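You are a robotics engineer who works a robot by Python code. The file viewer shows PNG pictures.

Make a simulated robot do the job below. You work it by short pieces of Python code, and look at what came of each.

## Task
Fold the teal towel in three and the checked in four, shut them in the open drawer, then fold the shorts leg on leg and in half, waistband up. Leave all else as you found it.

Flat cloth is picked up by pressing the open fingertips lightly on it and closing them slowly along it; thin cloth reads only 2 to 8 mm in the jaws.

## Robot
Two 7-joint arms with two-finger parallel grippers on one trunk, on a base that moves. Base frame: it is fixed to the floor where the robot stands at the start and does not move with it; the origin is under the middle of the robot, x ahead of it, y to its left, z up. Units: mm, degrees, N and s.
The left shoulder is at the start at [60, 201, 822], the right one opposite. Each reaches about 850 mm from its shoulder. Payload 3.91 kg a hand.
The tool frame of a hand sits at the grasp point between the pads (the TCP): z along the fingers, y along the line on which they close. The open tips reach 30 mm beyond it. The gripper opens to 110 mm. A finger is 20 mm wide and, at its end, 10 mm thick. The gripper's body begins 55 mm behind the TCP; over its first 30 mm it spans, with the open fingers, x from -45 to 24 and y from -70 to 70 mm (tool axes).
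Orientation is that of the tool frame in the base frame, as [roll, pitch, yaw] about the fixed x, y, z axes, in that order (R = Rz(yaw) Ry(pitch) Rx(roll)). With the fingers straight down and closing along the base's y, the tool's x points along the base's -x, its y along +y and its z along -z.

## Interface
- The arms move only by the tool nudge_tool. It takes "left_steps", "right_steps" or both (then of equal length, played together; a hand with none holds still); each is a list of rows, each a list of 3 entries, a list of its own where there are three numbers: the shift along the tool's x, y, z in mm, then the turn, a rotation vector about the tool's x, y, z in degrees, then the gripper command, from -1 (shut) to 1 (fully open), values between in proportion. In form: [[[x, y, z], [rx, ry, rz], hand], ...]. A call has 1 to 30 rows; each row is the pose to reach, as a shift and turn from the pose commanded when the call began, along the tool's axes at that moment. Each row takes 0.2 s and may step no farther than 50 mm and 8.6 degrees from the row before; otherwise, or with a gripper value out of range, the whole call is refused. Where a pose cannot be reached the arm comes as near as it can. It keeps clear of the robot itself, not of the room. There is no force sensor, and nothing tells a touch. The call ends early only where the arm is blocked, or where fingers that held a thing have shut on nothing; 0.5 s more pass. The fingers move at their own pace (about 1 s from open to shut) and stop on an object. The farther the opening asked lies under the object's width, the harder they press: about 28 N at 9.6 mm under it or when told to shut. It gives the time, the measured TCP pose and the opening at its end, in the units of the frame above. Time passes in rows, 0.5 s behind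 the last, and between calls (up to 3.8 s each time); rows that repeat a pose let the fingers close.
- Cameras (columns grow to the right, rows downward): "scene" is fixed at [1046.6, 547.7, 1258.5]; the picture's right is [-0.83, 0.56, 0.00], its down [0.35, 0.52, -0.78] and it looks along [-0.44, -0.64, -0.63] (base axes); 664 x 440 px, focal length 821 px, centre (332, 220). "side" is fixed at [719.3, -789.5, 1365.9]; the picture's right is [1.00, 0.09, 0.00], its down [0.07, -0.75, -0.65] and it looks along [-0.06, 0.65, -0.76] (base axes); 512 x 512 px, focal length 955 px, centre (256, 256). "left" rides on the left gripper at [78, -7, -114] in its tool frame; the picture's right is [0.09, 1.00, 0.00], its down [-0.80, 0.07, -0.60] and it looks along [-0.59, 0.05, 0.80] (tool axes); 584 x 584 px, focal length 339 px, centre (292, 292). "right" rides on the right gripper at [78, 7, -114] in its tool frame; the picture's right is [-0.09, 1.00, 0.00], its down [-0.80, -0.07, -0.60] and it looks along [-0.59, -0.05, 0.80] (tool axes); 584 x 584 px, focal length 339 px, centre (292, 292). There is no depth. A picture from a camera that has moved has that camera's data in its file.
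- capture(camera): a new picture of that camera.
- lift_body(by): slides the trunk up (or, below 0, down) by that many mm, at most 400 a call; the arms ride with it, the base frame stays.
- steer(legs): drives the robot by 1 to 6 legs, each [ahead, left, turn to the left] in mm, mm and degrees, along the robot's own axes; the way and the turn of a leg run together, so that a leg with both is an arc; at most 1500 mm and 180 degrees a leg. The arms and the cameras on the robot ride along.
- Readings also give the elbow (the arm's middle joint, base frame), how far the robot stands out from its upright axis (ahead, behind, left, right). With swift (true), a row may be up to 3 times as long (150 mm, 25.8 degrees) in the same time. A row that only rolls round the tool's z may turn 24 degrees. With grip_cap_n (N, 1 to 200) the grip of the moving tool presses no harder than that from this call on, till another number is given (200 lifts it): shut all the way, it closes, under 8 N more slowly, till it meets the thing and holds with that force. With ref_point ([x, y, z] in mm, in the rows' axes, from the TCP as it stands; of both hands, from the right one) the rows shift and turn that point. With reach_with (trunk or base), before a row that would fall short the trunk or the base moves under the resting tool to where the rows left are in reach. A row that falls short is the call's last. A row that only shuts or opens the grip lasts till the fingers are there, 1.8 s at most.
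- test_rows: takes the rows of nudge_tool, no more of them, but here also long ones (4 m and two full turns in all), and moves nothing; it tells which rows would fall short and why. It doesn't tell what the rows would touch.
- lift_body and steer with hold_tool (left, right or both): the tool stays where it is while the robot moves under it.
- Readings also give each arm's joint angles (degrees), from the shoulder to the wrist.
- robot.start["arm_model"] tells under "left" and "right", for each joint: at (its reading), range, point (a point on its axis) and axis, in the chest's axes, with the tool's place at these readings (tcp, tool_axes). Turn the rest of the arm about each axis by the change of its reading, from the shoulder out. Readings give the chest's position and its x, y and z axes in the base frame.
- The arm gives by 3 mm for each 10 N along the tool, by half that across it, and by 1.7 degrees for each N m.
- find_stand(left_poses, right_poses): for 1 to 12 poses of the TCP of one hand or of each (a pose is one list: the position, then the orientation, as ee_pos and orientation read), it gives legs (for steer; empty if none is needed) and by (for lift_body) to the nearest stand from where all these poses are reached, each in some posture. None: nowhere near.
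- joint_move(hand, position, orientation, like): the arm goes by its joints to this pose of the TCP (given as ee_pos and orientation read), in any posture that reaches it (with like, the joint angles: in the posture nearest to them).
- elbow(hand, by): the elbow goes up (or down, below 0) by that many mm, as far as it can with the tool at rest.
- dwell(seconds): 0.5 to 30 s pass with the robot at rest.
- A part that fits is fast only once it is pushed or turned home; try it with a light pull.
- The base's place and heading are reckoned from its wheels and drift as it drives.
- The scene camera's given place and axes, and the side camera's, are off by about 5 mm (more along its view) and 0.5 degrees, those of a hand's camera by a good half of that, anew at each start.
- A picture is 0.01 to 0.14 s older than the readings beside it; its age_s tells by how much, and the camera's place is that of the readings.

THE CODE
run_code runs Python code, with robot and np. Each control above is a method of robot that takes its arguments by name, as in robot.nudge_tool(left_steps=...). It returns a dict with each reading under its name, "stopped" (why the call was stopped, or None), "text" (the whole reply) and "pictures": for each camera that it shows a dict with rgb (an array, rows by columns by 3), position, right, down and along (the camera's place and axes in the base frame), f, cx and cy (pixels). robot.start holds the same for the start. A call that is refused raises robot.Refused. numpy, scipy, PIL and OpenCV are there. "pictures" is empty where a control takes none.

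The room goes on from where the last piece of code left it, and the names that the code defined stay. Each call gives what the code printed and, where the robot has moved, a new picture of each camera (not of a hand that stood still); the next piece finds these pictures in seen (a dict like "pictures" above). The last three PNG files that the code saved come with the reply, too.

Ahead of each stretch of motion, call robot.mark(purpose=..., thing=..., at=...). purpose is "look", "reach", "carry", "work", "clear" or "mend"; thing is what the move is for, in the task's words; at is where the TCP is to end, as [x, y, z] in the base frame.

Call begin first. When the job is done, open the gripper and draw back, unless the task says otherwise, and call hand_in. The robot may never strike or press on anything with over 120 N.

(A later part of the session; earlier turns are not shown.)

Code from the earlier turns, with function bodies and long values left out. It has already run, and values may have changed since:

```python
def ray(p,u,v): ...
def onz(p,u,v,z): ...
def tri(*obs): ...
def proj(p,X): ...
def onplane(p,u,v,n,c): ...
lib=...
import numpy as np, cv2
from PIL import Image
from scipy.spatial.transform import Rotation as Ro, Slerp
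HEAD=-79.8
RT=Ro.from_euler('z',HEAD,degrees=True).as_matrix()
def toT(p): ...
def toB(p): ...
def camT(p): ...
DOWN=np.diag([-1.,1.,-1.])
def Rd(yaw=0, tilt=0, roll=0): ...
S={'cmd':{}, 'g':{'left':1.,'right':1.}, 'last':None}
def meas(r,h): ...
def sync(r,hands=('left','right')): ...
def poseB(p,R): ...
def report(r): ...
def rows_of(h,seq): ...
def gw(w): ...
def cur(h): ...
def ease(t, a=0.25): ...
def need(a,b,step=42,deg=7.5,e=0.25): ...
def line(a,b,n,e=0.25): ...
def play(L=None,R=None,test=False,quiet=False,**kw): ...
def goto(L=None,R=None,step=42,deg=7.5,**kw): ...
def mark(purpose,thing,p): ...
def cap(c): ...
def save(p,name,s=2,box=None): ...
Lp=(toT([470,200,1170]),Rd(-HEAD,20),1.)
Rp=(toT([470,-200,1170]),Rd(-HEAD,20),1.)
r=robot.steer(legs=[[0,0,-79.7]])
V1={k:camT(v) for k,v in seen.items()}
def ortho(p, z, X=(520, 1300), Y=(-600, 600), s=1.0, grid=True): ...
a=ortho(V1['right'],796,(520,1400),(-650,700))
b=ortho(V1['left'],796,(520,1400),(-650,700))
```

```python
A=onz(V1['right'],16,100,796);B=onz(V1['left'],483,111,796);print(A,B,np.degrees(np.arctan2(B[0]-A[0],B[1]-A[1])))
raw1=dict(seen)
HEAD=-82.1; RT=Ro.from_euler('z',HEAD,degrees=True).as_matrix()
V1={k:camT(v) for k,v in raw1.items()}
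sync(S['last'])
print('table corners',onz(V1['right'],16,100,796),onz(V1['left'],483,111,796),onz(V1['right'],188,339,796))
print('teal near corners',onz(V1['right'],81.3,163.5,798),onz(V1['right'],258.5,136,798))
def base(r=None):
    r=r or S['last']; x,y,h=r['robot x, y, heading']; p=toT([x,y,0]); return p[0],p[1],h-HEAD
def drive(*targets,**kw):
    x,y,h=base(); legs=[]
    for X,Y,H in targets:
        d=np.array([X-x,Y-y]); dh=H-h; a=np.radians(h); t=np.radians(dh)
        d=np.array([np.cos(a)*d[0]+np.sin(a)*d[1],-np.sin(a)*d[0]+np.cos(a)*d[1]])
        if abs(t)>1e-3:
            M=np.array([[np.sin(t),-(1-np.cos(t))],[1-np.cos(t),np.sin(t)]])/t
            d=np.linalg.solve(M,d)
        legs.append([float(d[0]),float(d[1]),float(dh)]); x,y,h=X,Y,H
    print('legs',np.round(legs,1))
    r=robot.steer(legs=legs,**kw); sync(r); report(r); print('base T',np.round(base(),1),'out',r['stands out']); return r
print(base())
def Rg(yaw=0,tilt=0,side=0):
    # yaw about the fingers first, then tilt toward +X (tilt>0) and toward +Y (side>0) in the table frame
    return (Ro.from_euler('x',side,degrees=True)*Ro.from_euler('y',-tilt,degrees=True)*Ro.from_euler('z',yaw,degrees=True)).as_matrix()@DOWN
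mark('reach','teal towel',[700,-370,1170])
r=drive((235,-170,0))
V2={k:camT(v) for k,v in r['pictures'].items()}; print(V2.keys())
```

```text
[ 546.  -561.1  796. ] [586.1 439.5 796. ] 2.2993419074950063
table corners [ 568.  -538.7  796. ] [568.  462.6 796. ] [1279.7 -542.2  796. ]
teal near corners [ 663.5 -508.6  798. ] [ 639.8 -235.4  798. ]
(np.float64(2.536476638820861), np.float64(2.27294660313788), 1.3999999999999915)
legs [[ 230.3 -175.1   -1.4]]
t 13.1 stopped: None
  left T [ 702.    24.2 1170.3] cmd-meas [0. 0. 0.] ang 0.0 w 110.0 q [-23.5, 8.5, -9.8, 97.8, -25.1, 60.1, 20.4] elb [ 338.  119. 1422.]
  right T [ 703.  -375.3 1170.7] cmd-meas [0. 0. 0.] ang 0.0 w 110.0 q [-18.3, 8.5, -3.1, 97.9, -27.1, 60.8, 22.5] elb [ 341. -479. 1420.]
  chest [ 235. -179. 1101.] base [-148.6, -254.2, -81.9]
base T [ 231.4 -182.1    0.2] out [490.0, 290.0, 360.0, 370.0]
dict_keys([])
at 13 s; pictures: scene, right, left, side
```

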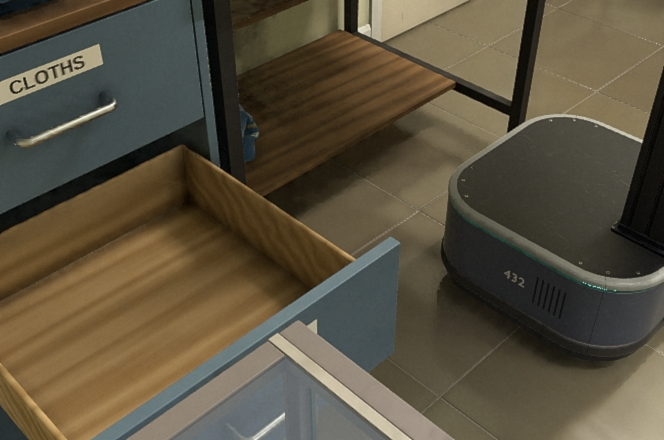

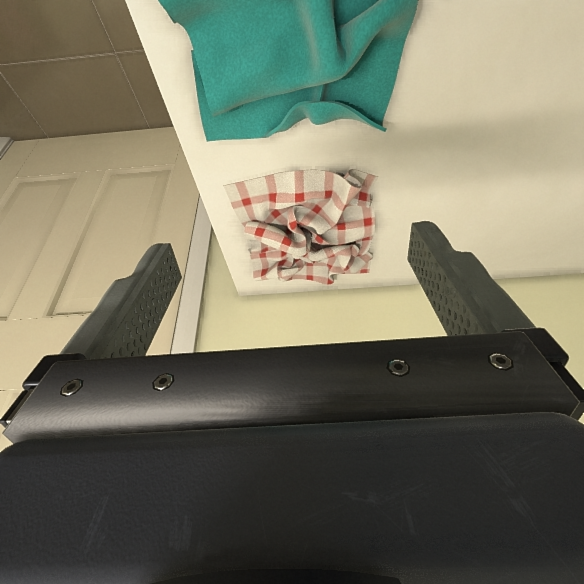

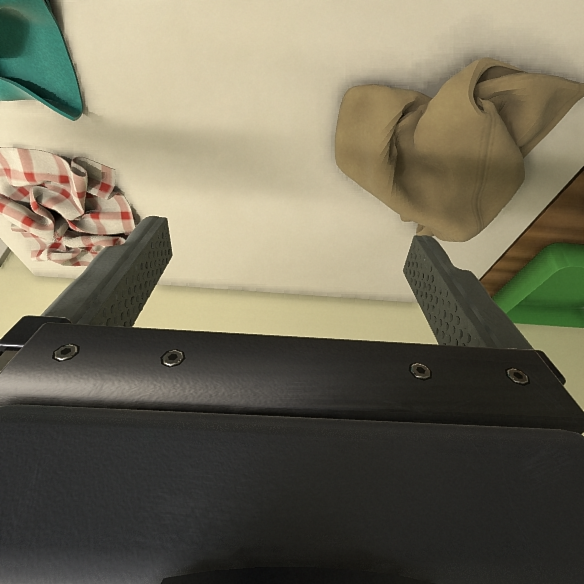

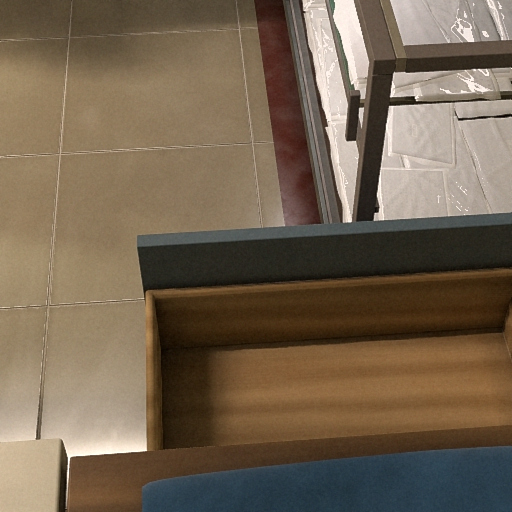

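```python
V2={k:camT(v) for k,v in seen.items()}
save(V2['right'],'a.png',5,(205,150,405,310))
save(V2['left'],'b.png',4,(320,40,584,260))
print('teal far-left corner',tri((V2['right'],385.5,131),(V2['left'],76,121)))
print('teal far-right corner',onz(V2['right'],207,141,798), 'before',onz(V1['right'],142.5,252,798))
print('table far right',onz(V2['right'],239,294,796))
save(ortho(V2['right'],797,(680,1320),(-600,-150),1.6),'c.png',1)
goto((np.array([655,-250,930.]),Rg(-90),gw(50)),(np.array([672,-495,930.]),Rg(90),gw(50)),test=True)
```

```text
teal far-left corner (array([ 856.8, -255.1,  833.2]), [1.2, 1.2])
teal far-right corner [ 868.6 -501.3  798. ] before [ 871.5 -504.8  798. ]
table far right [1273.4 -540.5  796. ]
every row is in reach
at 13 s; pictures: scene, side, a.png, b.png, c.png
```

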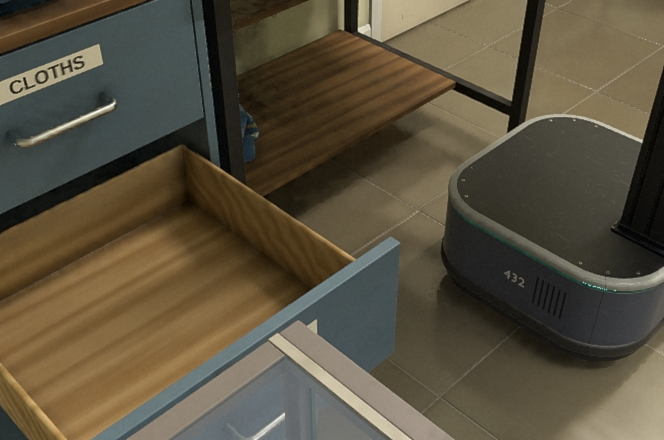

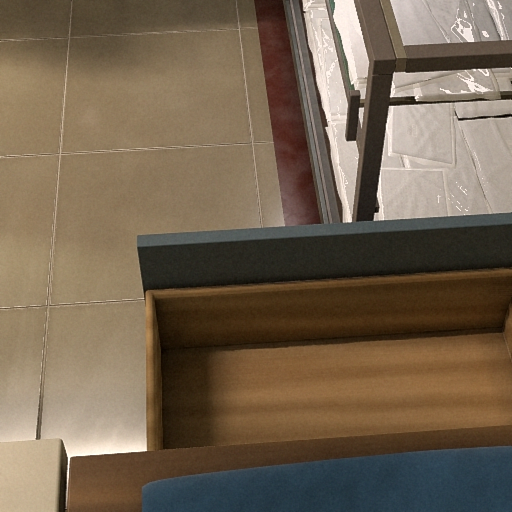

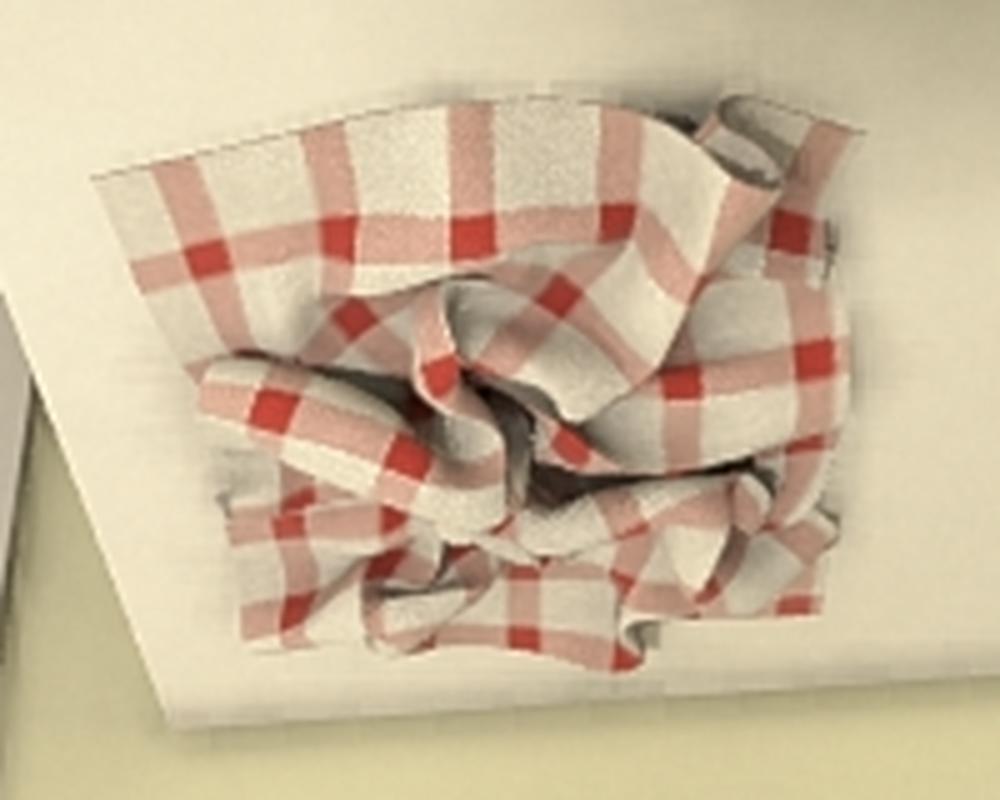

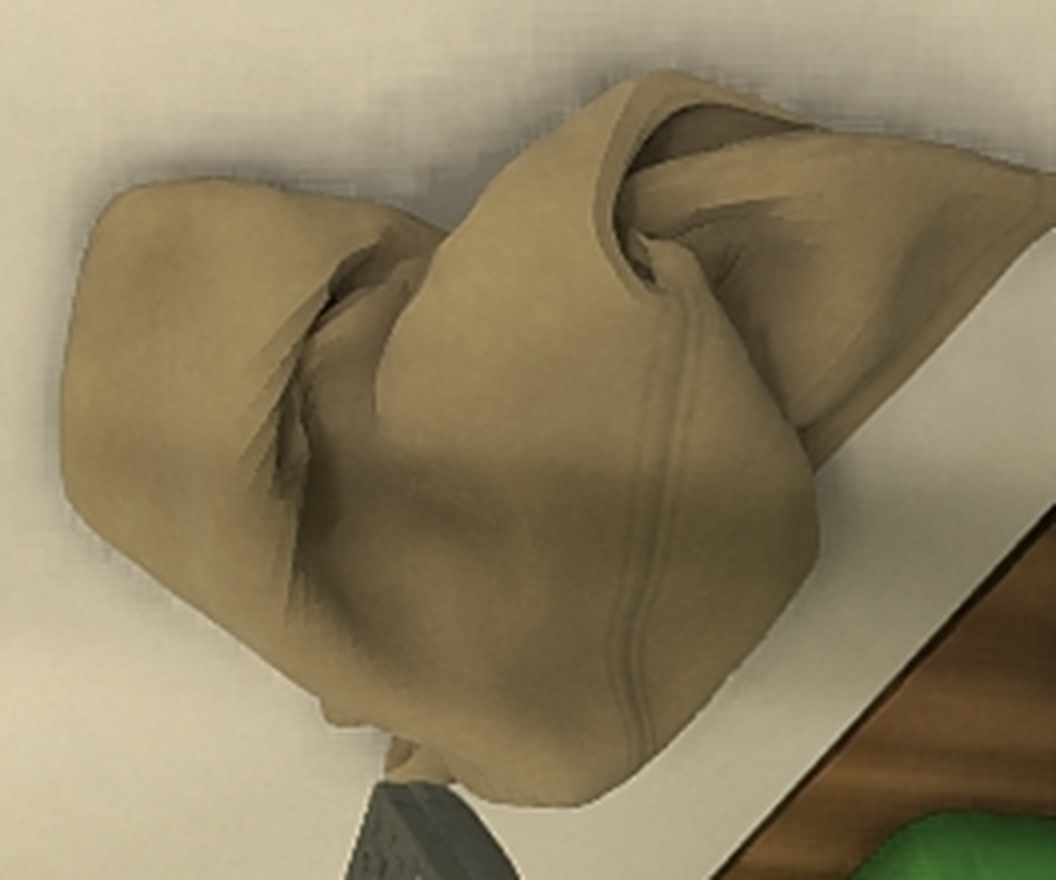

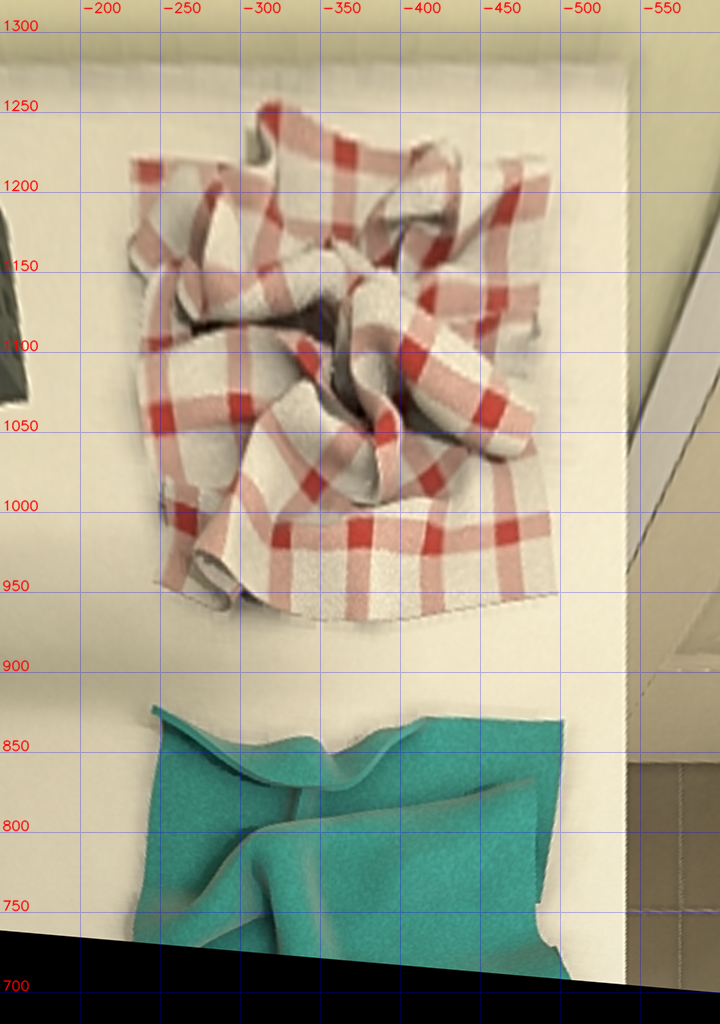

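```python
mark('reach','teal towel near corners',[655,-250,826])
r=goto((np.array([652,-250,915.]),Rg(-90),gw(50)),(np.array([672,-492,915.]),Rg(90),gw(50)))
print(r['pictures'].keys())
```

```text
t 17.6 stopped: None
  left T [ 651.1 -249.7  915.2] cmd-meas [ 0.9 -0.3 -0.2] ang 0.2 w 50.6 q [-29.9, 56.1, 9.6, 92.7, -33.1, 49.1, -28.3] elb [ 535.  -43. 1326.]
  right T [ 671.8 -491.3  915.5] cmd-meas [ 0.2 -0.7 -0.5] ang 0.4 w 50.6 q [13.9, 31.5, -1.0, 106.1, -29.6, 40.7, -81.9] elb [ 465. -518. 1357.]
  chest [ 235. -180. 1101.] base [-148.7, -254.2, -81.9]
dict_keys([])
at 18 s; pictures: scene, right, left, side
```

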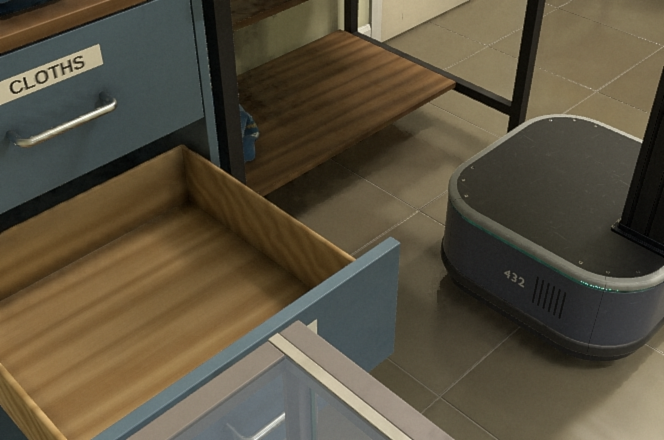

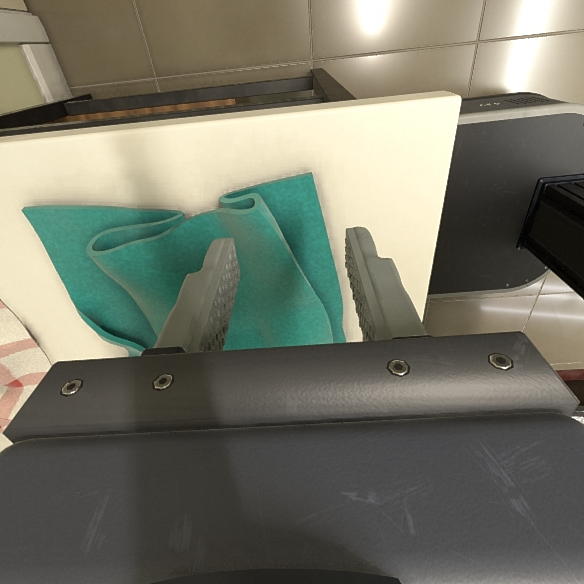

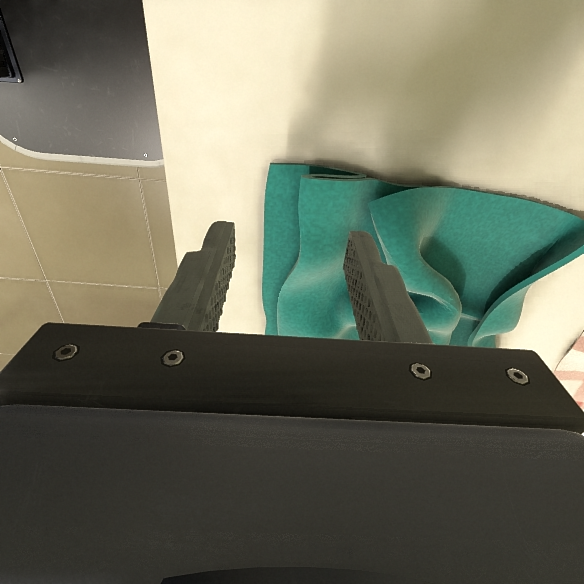

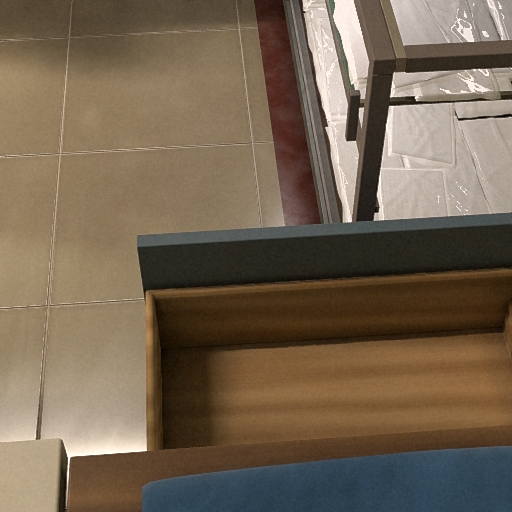

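```python
V3={k:camT(v) for k,v in seen.items()}
save(V3['right'],'a.png',3,(10,130,400,370))
save(V3['left'],'b.png',3,(230,130,584,360))
print('R corner',onz(V3['right'],312,172,798),tri((V3['right'],312,172),(V1['right'],81.3,163.5)))
print('L corner',onz(V3['left'],270.5,163,798),tri((V3['left'],270.5,163),(V1['right'],258.5,136)))
print('far right corner',tri((V3['right'],22.5,207.5),(V2['right'],207,141)))
print('table edge',onz(V3['left'],144,0,796),onz(V3['left'],176,265,796),onz(V3['right'],461,97,796),onz(V3['right'],425,320,796))
print('L pleat',tri((V3['left'],300,179),(V1['right'],259,156)))
a=ortho(V3['right'],798,(600,900),(-540,-200),3);b=ortho(V3['left'],798,(600,900),(-540,-200),3)
a[:,:510]=b[:,:510]; save(a,'c.png',1)
```

```text
R corner [ 657.9 -497.6  798. ] (array([ 657.6, -501.1,  808. ]), [0.7, 0.7])
L corner [ 635.8 -237.3  798. ] (array([ 635.9, -235. ,  804.5]), [0.5, 0.5])
far right corner (array([ 857.9, -496.3,  811.6]), [2.1, 2.1])
table edge [ 565.9 -161.5  796. ] [ 564.4 -323.9  796. ] [ 566.3 -533.2  796. ] [ 563.1 -354.8  796. ]
L pleat (array([ 654.6, -236.9,  823.8]), [1.0, 1.0])
at 18 s; pictures: a.png, b.png, c.png
```

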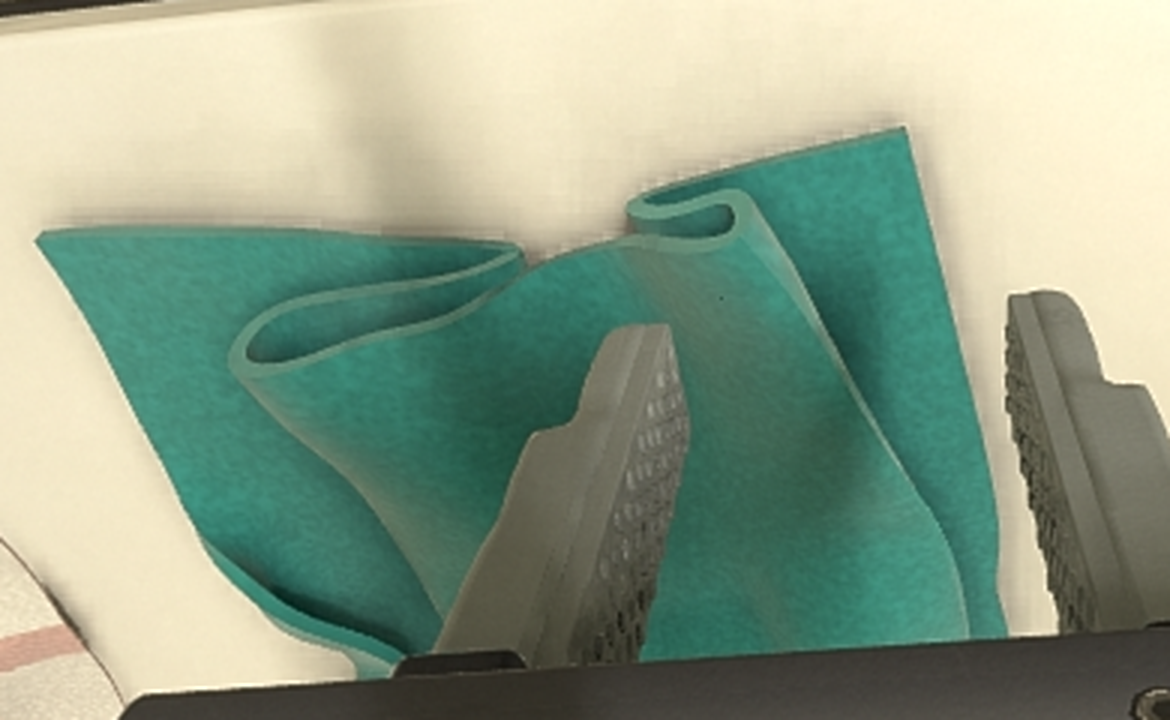

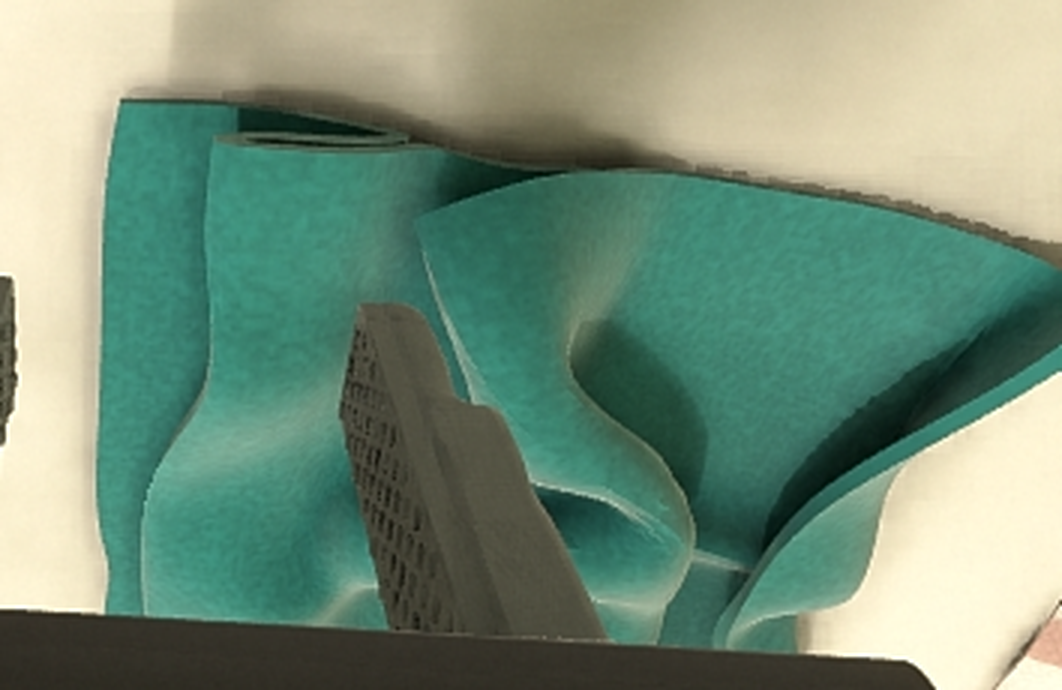

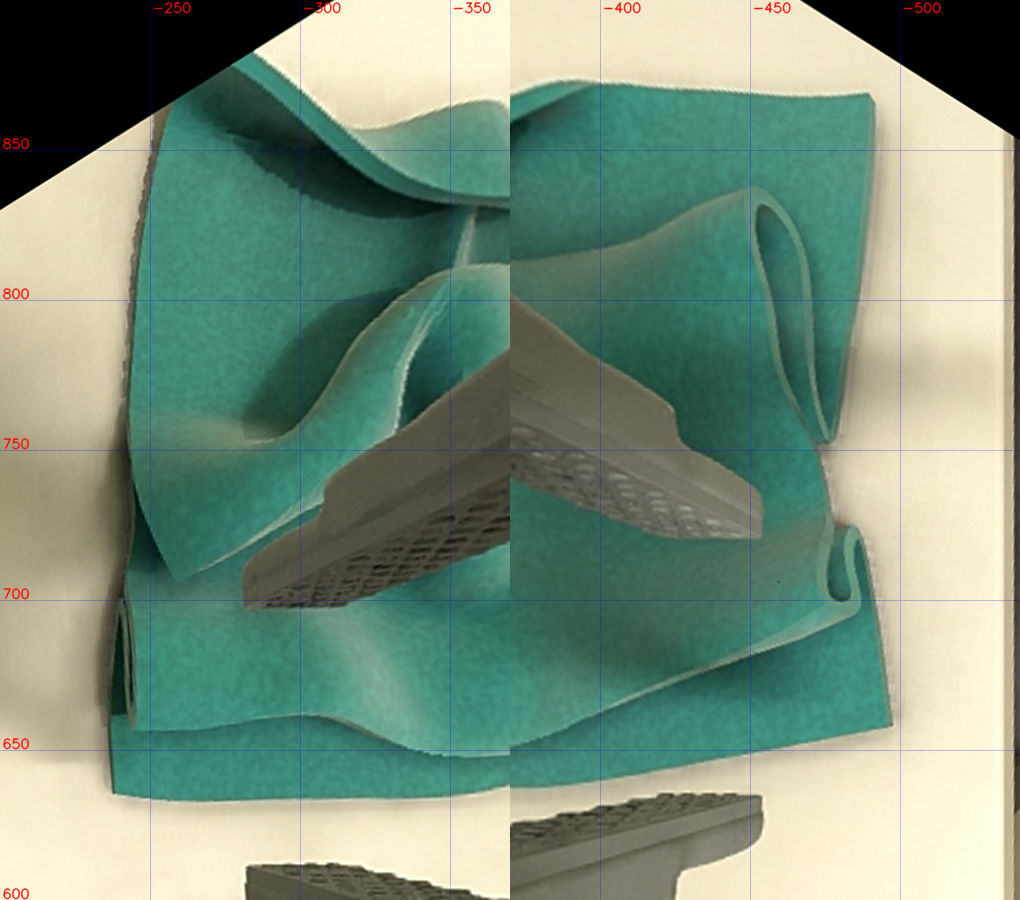

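```python
def dirv(a): return np.array([np.cos(np.radians(a)),np.sin(np.radians(a)),0.])
eL=np.array([634.5,-249,0]); nL=dirv(-2); eR=np.array([655,-486,0]); nR=dirv(11)
Z=np.array([0,0,1.])
RL=Rg(-92); RR=Rg(101)
mark('reach','teal towel near corners',eL+Z*830)
def approach(h,p,R,g,zs):
    a=cur(h); b=(p+Z*zs[0],R,g)
    return line(a,b,4)+[(p+Z*z,R,g) for z in zs[1:]]
sL=approach('left',eL-nL*10,RL,gw(32),[842,836,832,829]); sR=approach('right',eR-nR*3,RR,gw(32),[842,836,832,829])
r=play(sL,sR)
```

```text
t 19.4 stopped: None
  left T [ 623.3 -248.4  832.8] cmd-meas [ 1.2 -0.2 -3.8] ang 0.6 w 31.7 q [-32.0, 64.8, 4.8, 97.3, -38.4, 35.4, -23.1] elb [ 552.  -79. 1292.]
  right T [ 652.3 -485.6  832.9] cmd-meas [-0.2 -1.  -3.9] ang 0.5 w 31.2 q [15.9, 42.0, -3.9, 109.5, -38.3, 26.6, -85.3] elb [ 512. -523. 1316.]
  chest [ 234. -180. 1101.] base [-148.7, -254.2, -81.9]
at 19 s; pictures: scene, right, left, side
```

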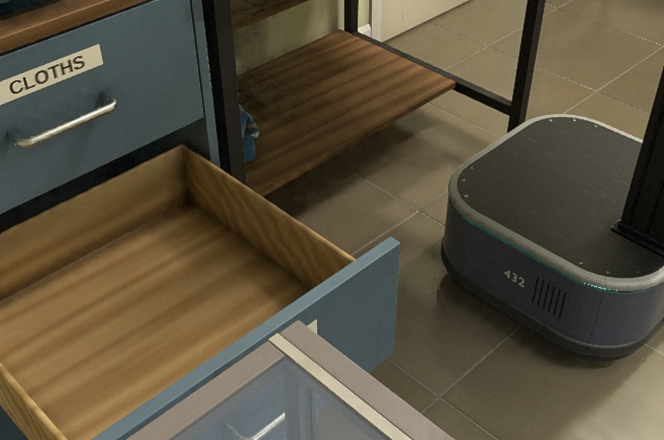

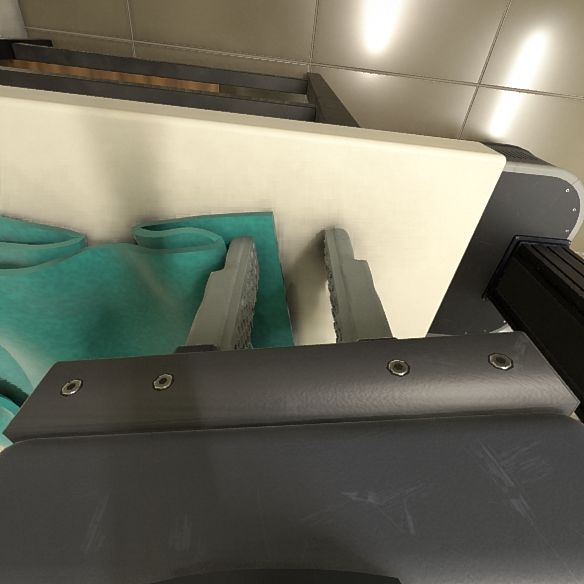

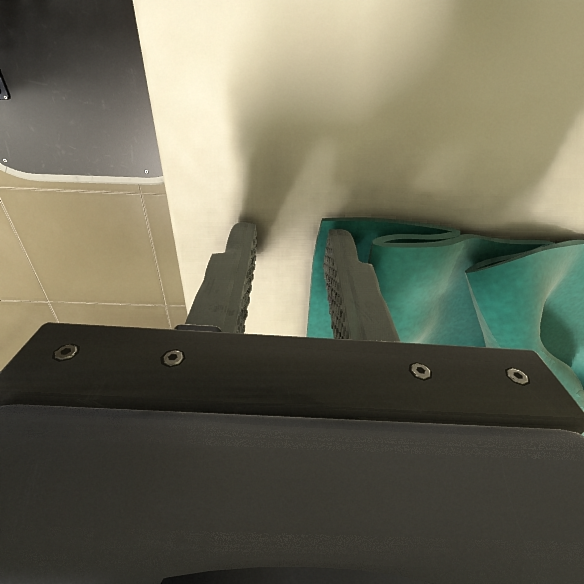

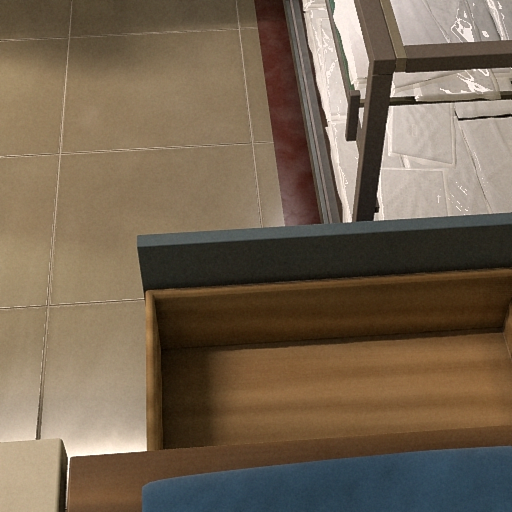

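```python
def slide(e,n,R,s0,s1,g):
    return [(e+n*s0+Z*838,R,g),(e+n*(s0+(s1-s0)*0.33)+Z*838,R,g),(e+n*(s0+(s1-s0)*0.7)+Z*838,R,g),(e+n*s1+Z*837,R,g),(e+n*s1+Z*831,R,g)]
r=play(slide(eL,nL,RL,-10,20,gw(32)),slide(eR,nR,RR,-3,20,gw(32)))
```

```text
t 20.7 stopped: None
  left T [ 653.5 -249.1  833.5] cmd-meas [ 1.  -0.6 -2.5] ang 0.1 w 31.5 q [-28.6, 66.4, 6.4, 91.3, -37.3, 39.8, -28.0] elb [ 564.  -69. 1279.]
  right T [ 674.9 -481.5  834. ] cmd-meas [-0.3 -0.6 -3. ] ang 0.3 w 31.7 q [15.5, 43.7, -2.2, 105.0, -36.8, 30.1, -85.9] elb [ 519. -521. 1309.]
  chest [ 235. -180. 1101.] base [-148.7, -254.2, -81.9]
at 21 s; pictures: scene, right, left, side
```

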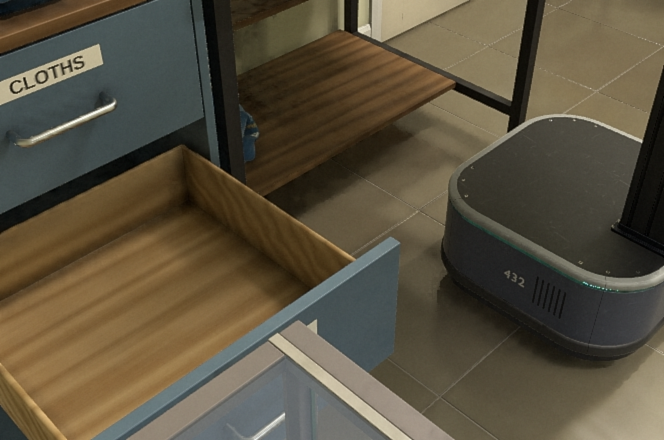

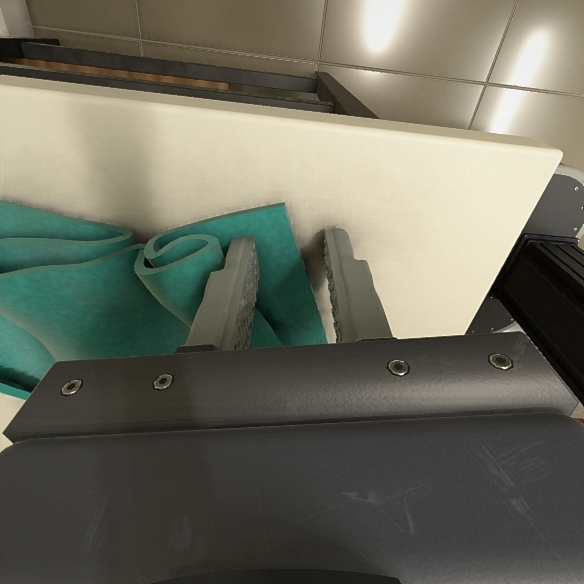

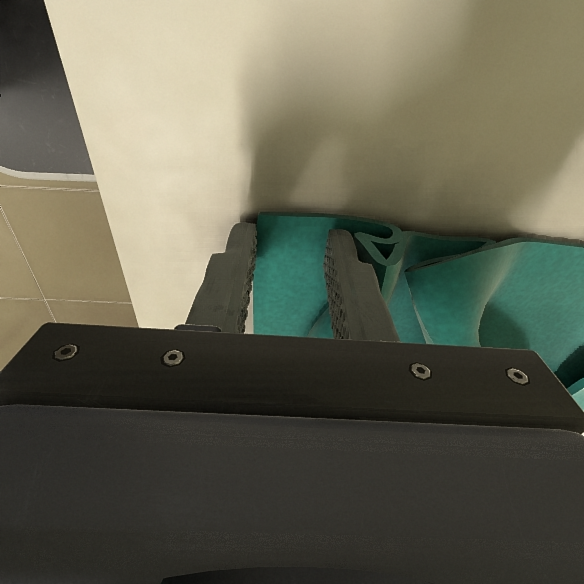

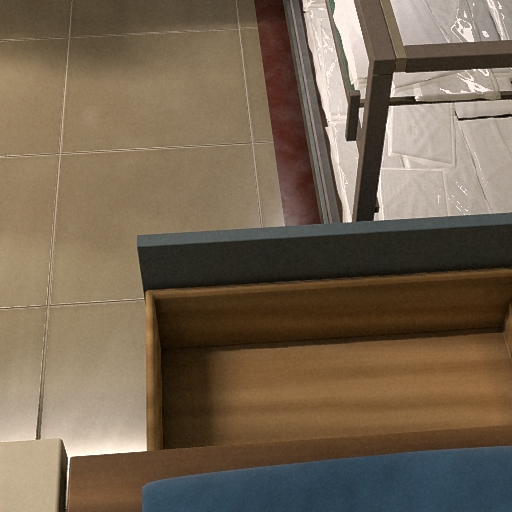

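```python
def closing(h,ws=(26,20,14,8,0,0)):
    p,R,g=cur(h); return [(p,R,gw(w)) for w in ws]
r=play(closing('left'),closing('right'))
```

```text
t 28.5 stopped: None
  left T [ 654.1 -249.3  834. ] cmd-meas [ 0.3 -0.4 -3. ] ang 0.5 w 8.6 q [-28.8, 66.2, 6.1, 91.6, -37.5, 39.2, -27.8] elb [ 563.  -69. 1280.]
  right T [ 675.4 -481.6  833.7] cmd-meas [-0.8 -0.6 -2.7] ang 0.1 w 2.9 q [15.5, 43.8, -2.2, 104.8, -36.8, 30.3, -85.9] elb [ 520. -521. 1309.]
  chest [ 235. -180. 1101.] base [-148.7, -254.2, -81.9]
at 29 s; pictures: scene, right, left, side
```

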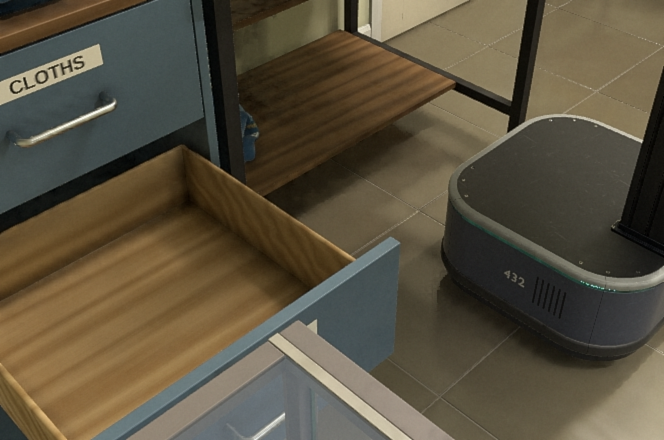

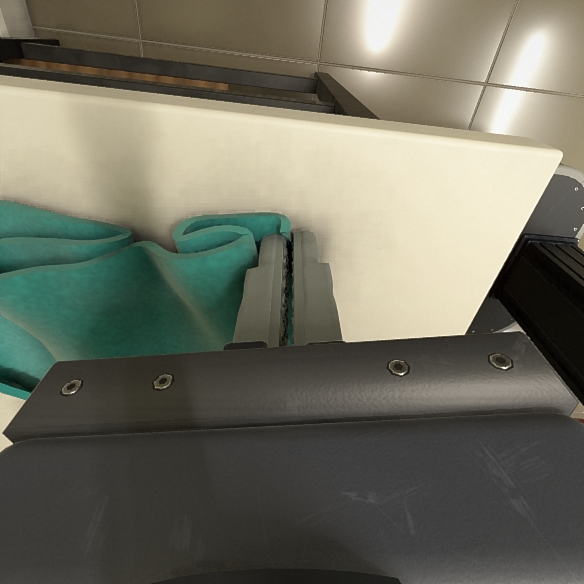

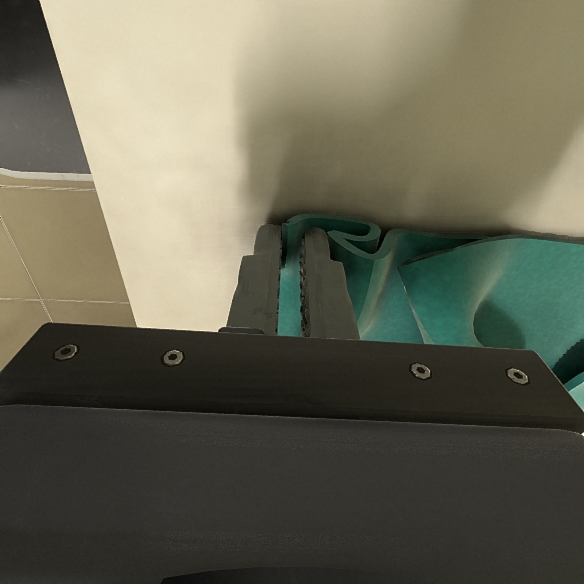

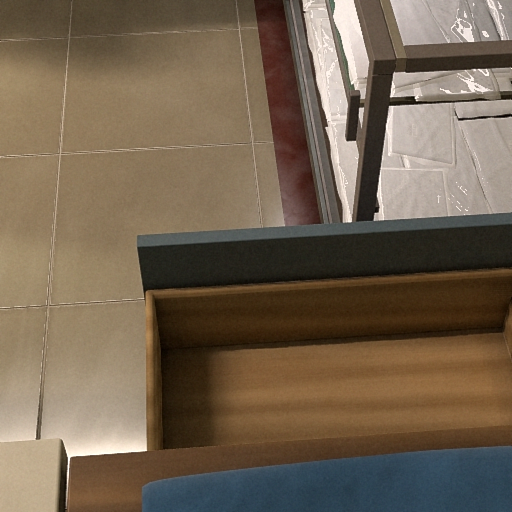

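```python
from scipy.interpolate import PchipInterpolator, CubicSpline
def spline(way,n=None,step=42,deg=7.5,e=0.2,u=None):
    # smooth path through waypoints (p,R,g); u: optional shared parameter values
    P=np.array([w[0] for w in way],float); Rs=Ro.from_matrix([w[1] for w in way]); G=np.array([w[2] for w in way],float)
    if u is None: u=par(way,step,deg)
    if n is None: n=int(np.ceil(u[-1]*1.05/(1-e)))
    f=PchipInterpolator(u,P); sl=Slerp(u,Rs)
    ts=[min(u[-1],max(0,ease(i/n,e)*u[-1])) for i in range(1,n+1)]
    return [(f(t),sl(t).as_matrix(),float(np.interp(t,u,G))) for t in ts]
def par(way,step=42,deg=7.5):
    d=[max(np.linalg.norm(np.asarray(b[0],float)-a[0])/step,np.degrees(Ro.from_matrix(a[1].T@b[1]).magnitude())/deg,0.05) for a,b in zip(way[:-1],way[1:])]
    return np.r_[0,np.cumsum(d)]
def maxstep(h,s):
    s=[cur(h)]+s
    return max(np.linalg.norm(b[0]-a[0]) for a,b in zip(s[:-1],s[1:])), max(np.degrees(Ro.from_matrix(a[1].T@b[1]).magnitude()) for a,b in zip(s[:-1],s[1:]))
def flow(L=None,R=None,step=42,deg=7.5,e=0.2,tailL=(),tailR=(),**kw):
    W={h:[cur(h)]+[(np.asarray(w[0],float),w[1],w[2]) for w in x] for h,x in (('left',L),('right',R)) if x}
    us={h:par(w,step,deg) for h,w in W.items()}
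    if len(W)==2 and len(W['left'])==len(W['right']):
        u=np.r_[0,np.cumsum(np.maximum(np.diff(us['left']),np.diff(us['right'])))]; us={h:u for h in W}
    n=int(np.ceil(max(u[-1] for u in us.values())*1.03/(1-e)))
    while True:
        s={h:spline(W[h],n,e=e,u=us[h]) for h in W}
        m=[maxstep(h,s[h]) for h in s]
        if all(a<49 and b<8.5 for a,b in m): break
        n+=1
    if 'left' in s: s['left']+=list(tailL)
    if 'right' in s: s['right']+=list(tailR)
    print('rows',max(len(x) for x in s.values()))
    return play(s.get('left'),s.get('right'),**kw)
def pair(X,Y,Zz,D,tilt=0,g=-1,yaw=0):
    n=dirv(yaw+90); c=np.array([X,Y,Zz],float); Q=Ro.from_euler('z',yaw,degrees=True).as_matrix()
    return (c+n*D/2,Q@Rg(-90,tilt),g),(c-n*D/2,Q@Rg(90,tilt),g)
def flow2(prs,**kw): return flow([p[0] for p in prs],[p[1] for p in prs],**kw)
way=[pair(690,-365,920,234,5,yaw=3),pair(770,-340,1120,234,20),pair(830,-230,1280,234,33),pair(860,-62,1305,234,38)]
flow2(way,test=True)
```

```text
rows 22
every row is in reach
at 29 s; pictures: scene, side
```

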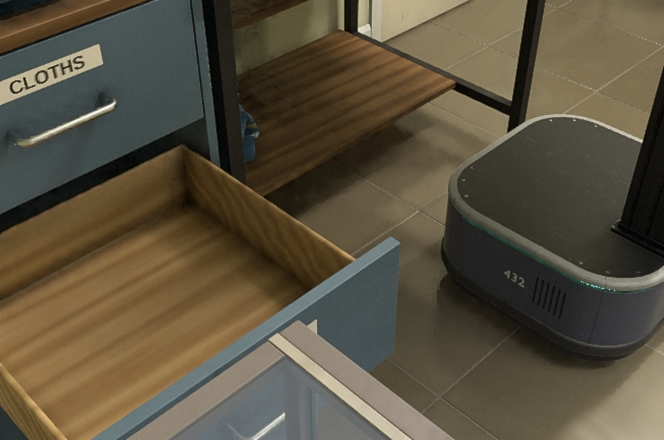

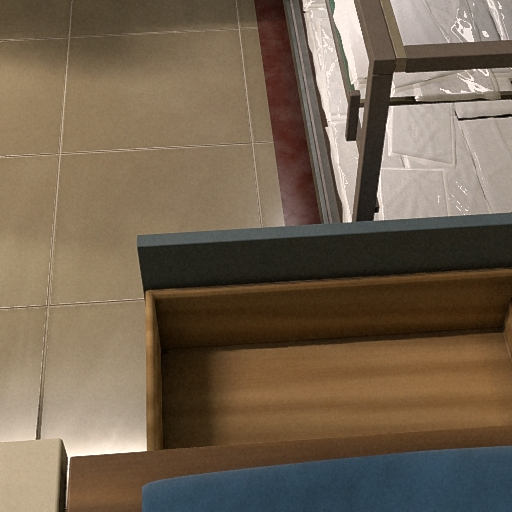

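```python
mark('carry','teal towel',[860,-62,1305])
r=flow2(way,step=34)
```

```text
rows 27
t 35.1 stopped: None
  left T [ 858.4   55.2 1305.9] cmd-meas [ 1.6 -0.2 -0.9] ang 0.1 w 4.2 q [-8.0, 24.5, 7.9, 56.8, -30.4, 65.8, -78.6] elb [ 430.  111. 1397.]
  right T [ 859.8 -179.  1306. ] cmd-meas [ 0.2 -0.  -1. ] ang 0.2 w 2.6 q [-32.0, 42.5, 9.2, 42.6, -44.2, 75.9, -55.3] elb [ 487. -351. 1377.]
  chest [ 235. -178. 1101.] base [-148.7, -254.2, -81.9]
at 35 s; pictures: scene, right, left, side
```

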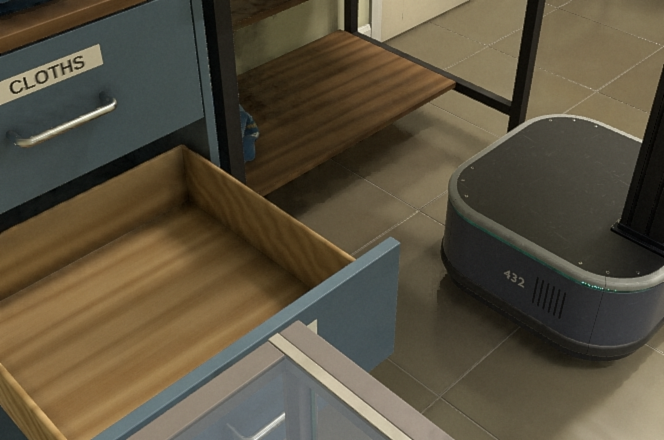

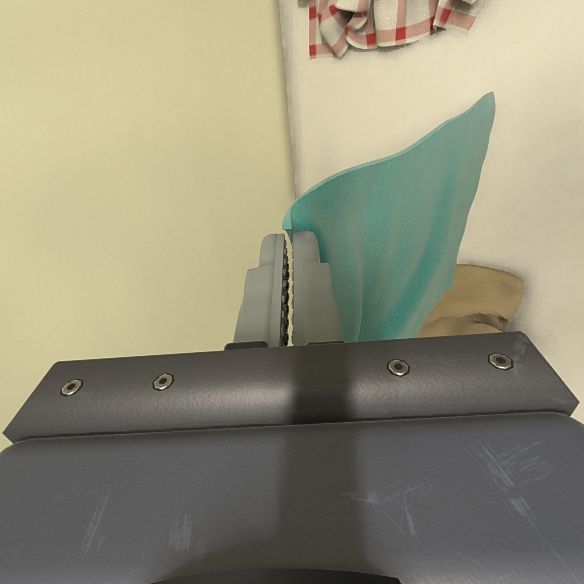

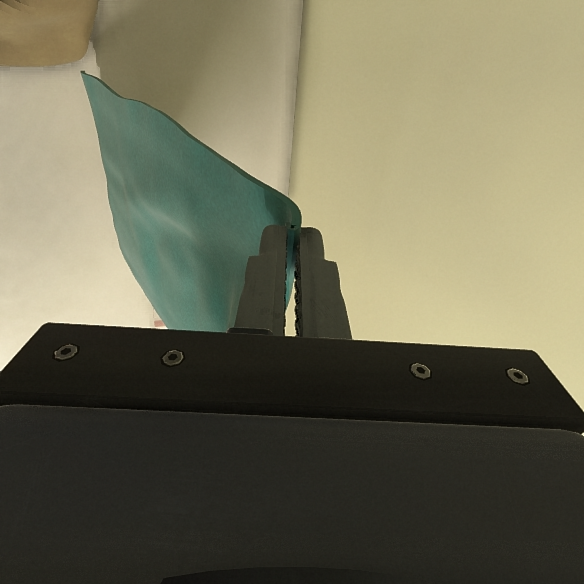

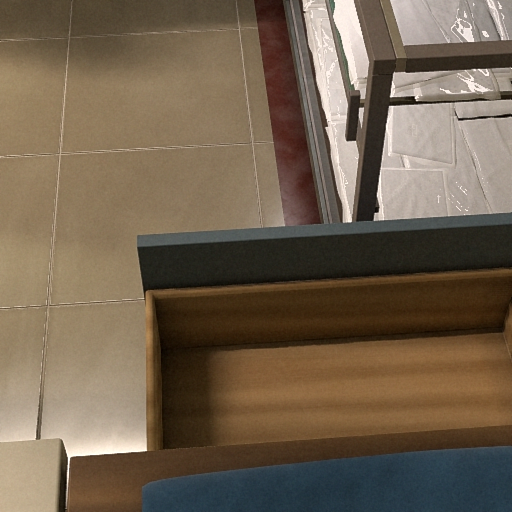

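```python
V4={k:cap(k) for k in ('left','right')}
save(V4['right'],'a.png',4,(240,70,530,350))
save(V4['left'],'b.png',4,(50,50,360,350))
for z in (802,820,840,860,880):
    a=onz(V4['left'],81.5,71.5,z);b=onz(V4['right'],494,92,z);print(z,a,b,np.linalg.norm(a-b))
print(onz(V4['left'],96,60,802),onz(V4['right'],458,265,802),onz(V4['right'],310,58,802),onz(V4['right'],470,31,802))
```

```text
802 [896.9  75.8 802. ] [ 900.  -178.4  802. ] 254.1971199237782
820 [893.4  77.6 820. ] [ 896.5 -180.7  820. ] 258.34204632884024
840 [889.5  79.5 840. ] [ 892.6 -183.4  840. ] 262.9475636001655
860 [885.6  81.5 860. ] [ 888.6 -186.1  860. ] 267.5531243631184
880 [881.7  83.4 880. ] [ 884.7 -188.7  880. ] 272.15872640975937
[917.5  89.4 802. ] [894.2  98.8 802. ] [1205.8 -232.7  802. ] [ 945.4 -248.7  802. ]
at 36 s; pictures: a.png, b.png
```

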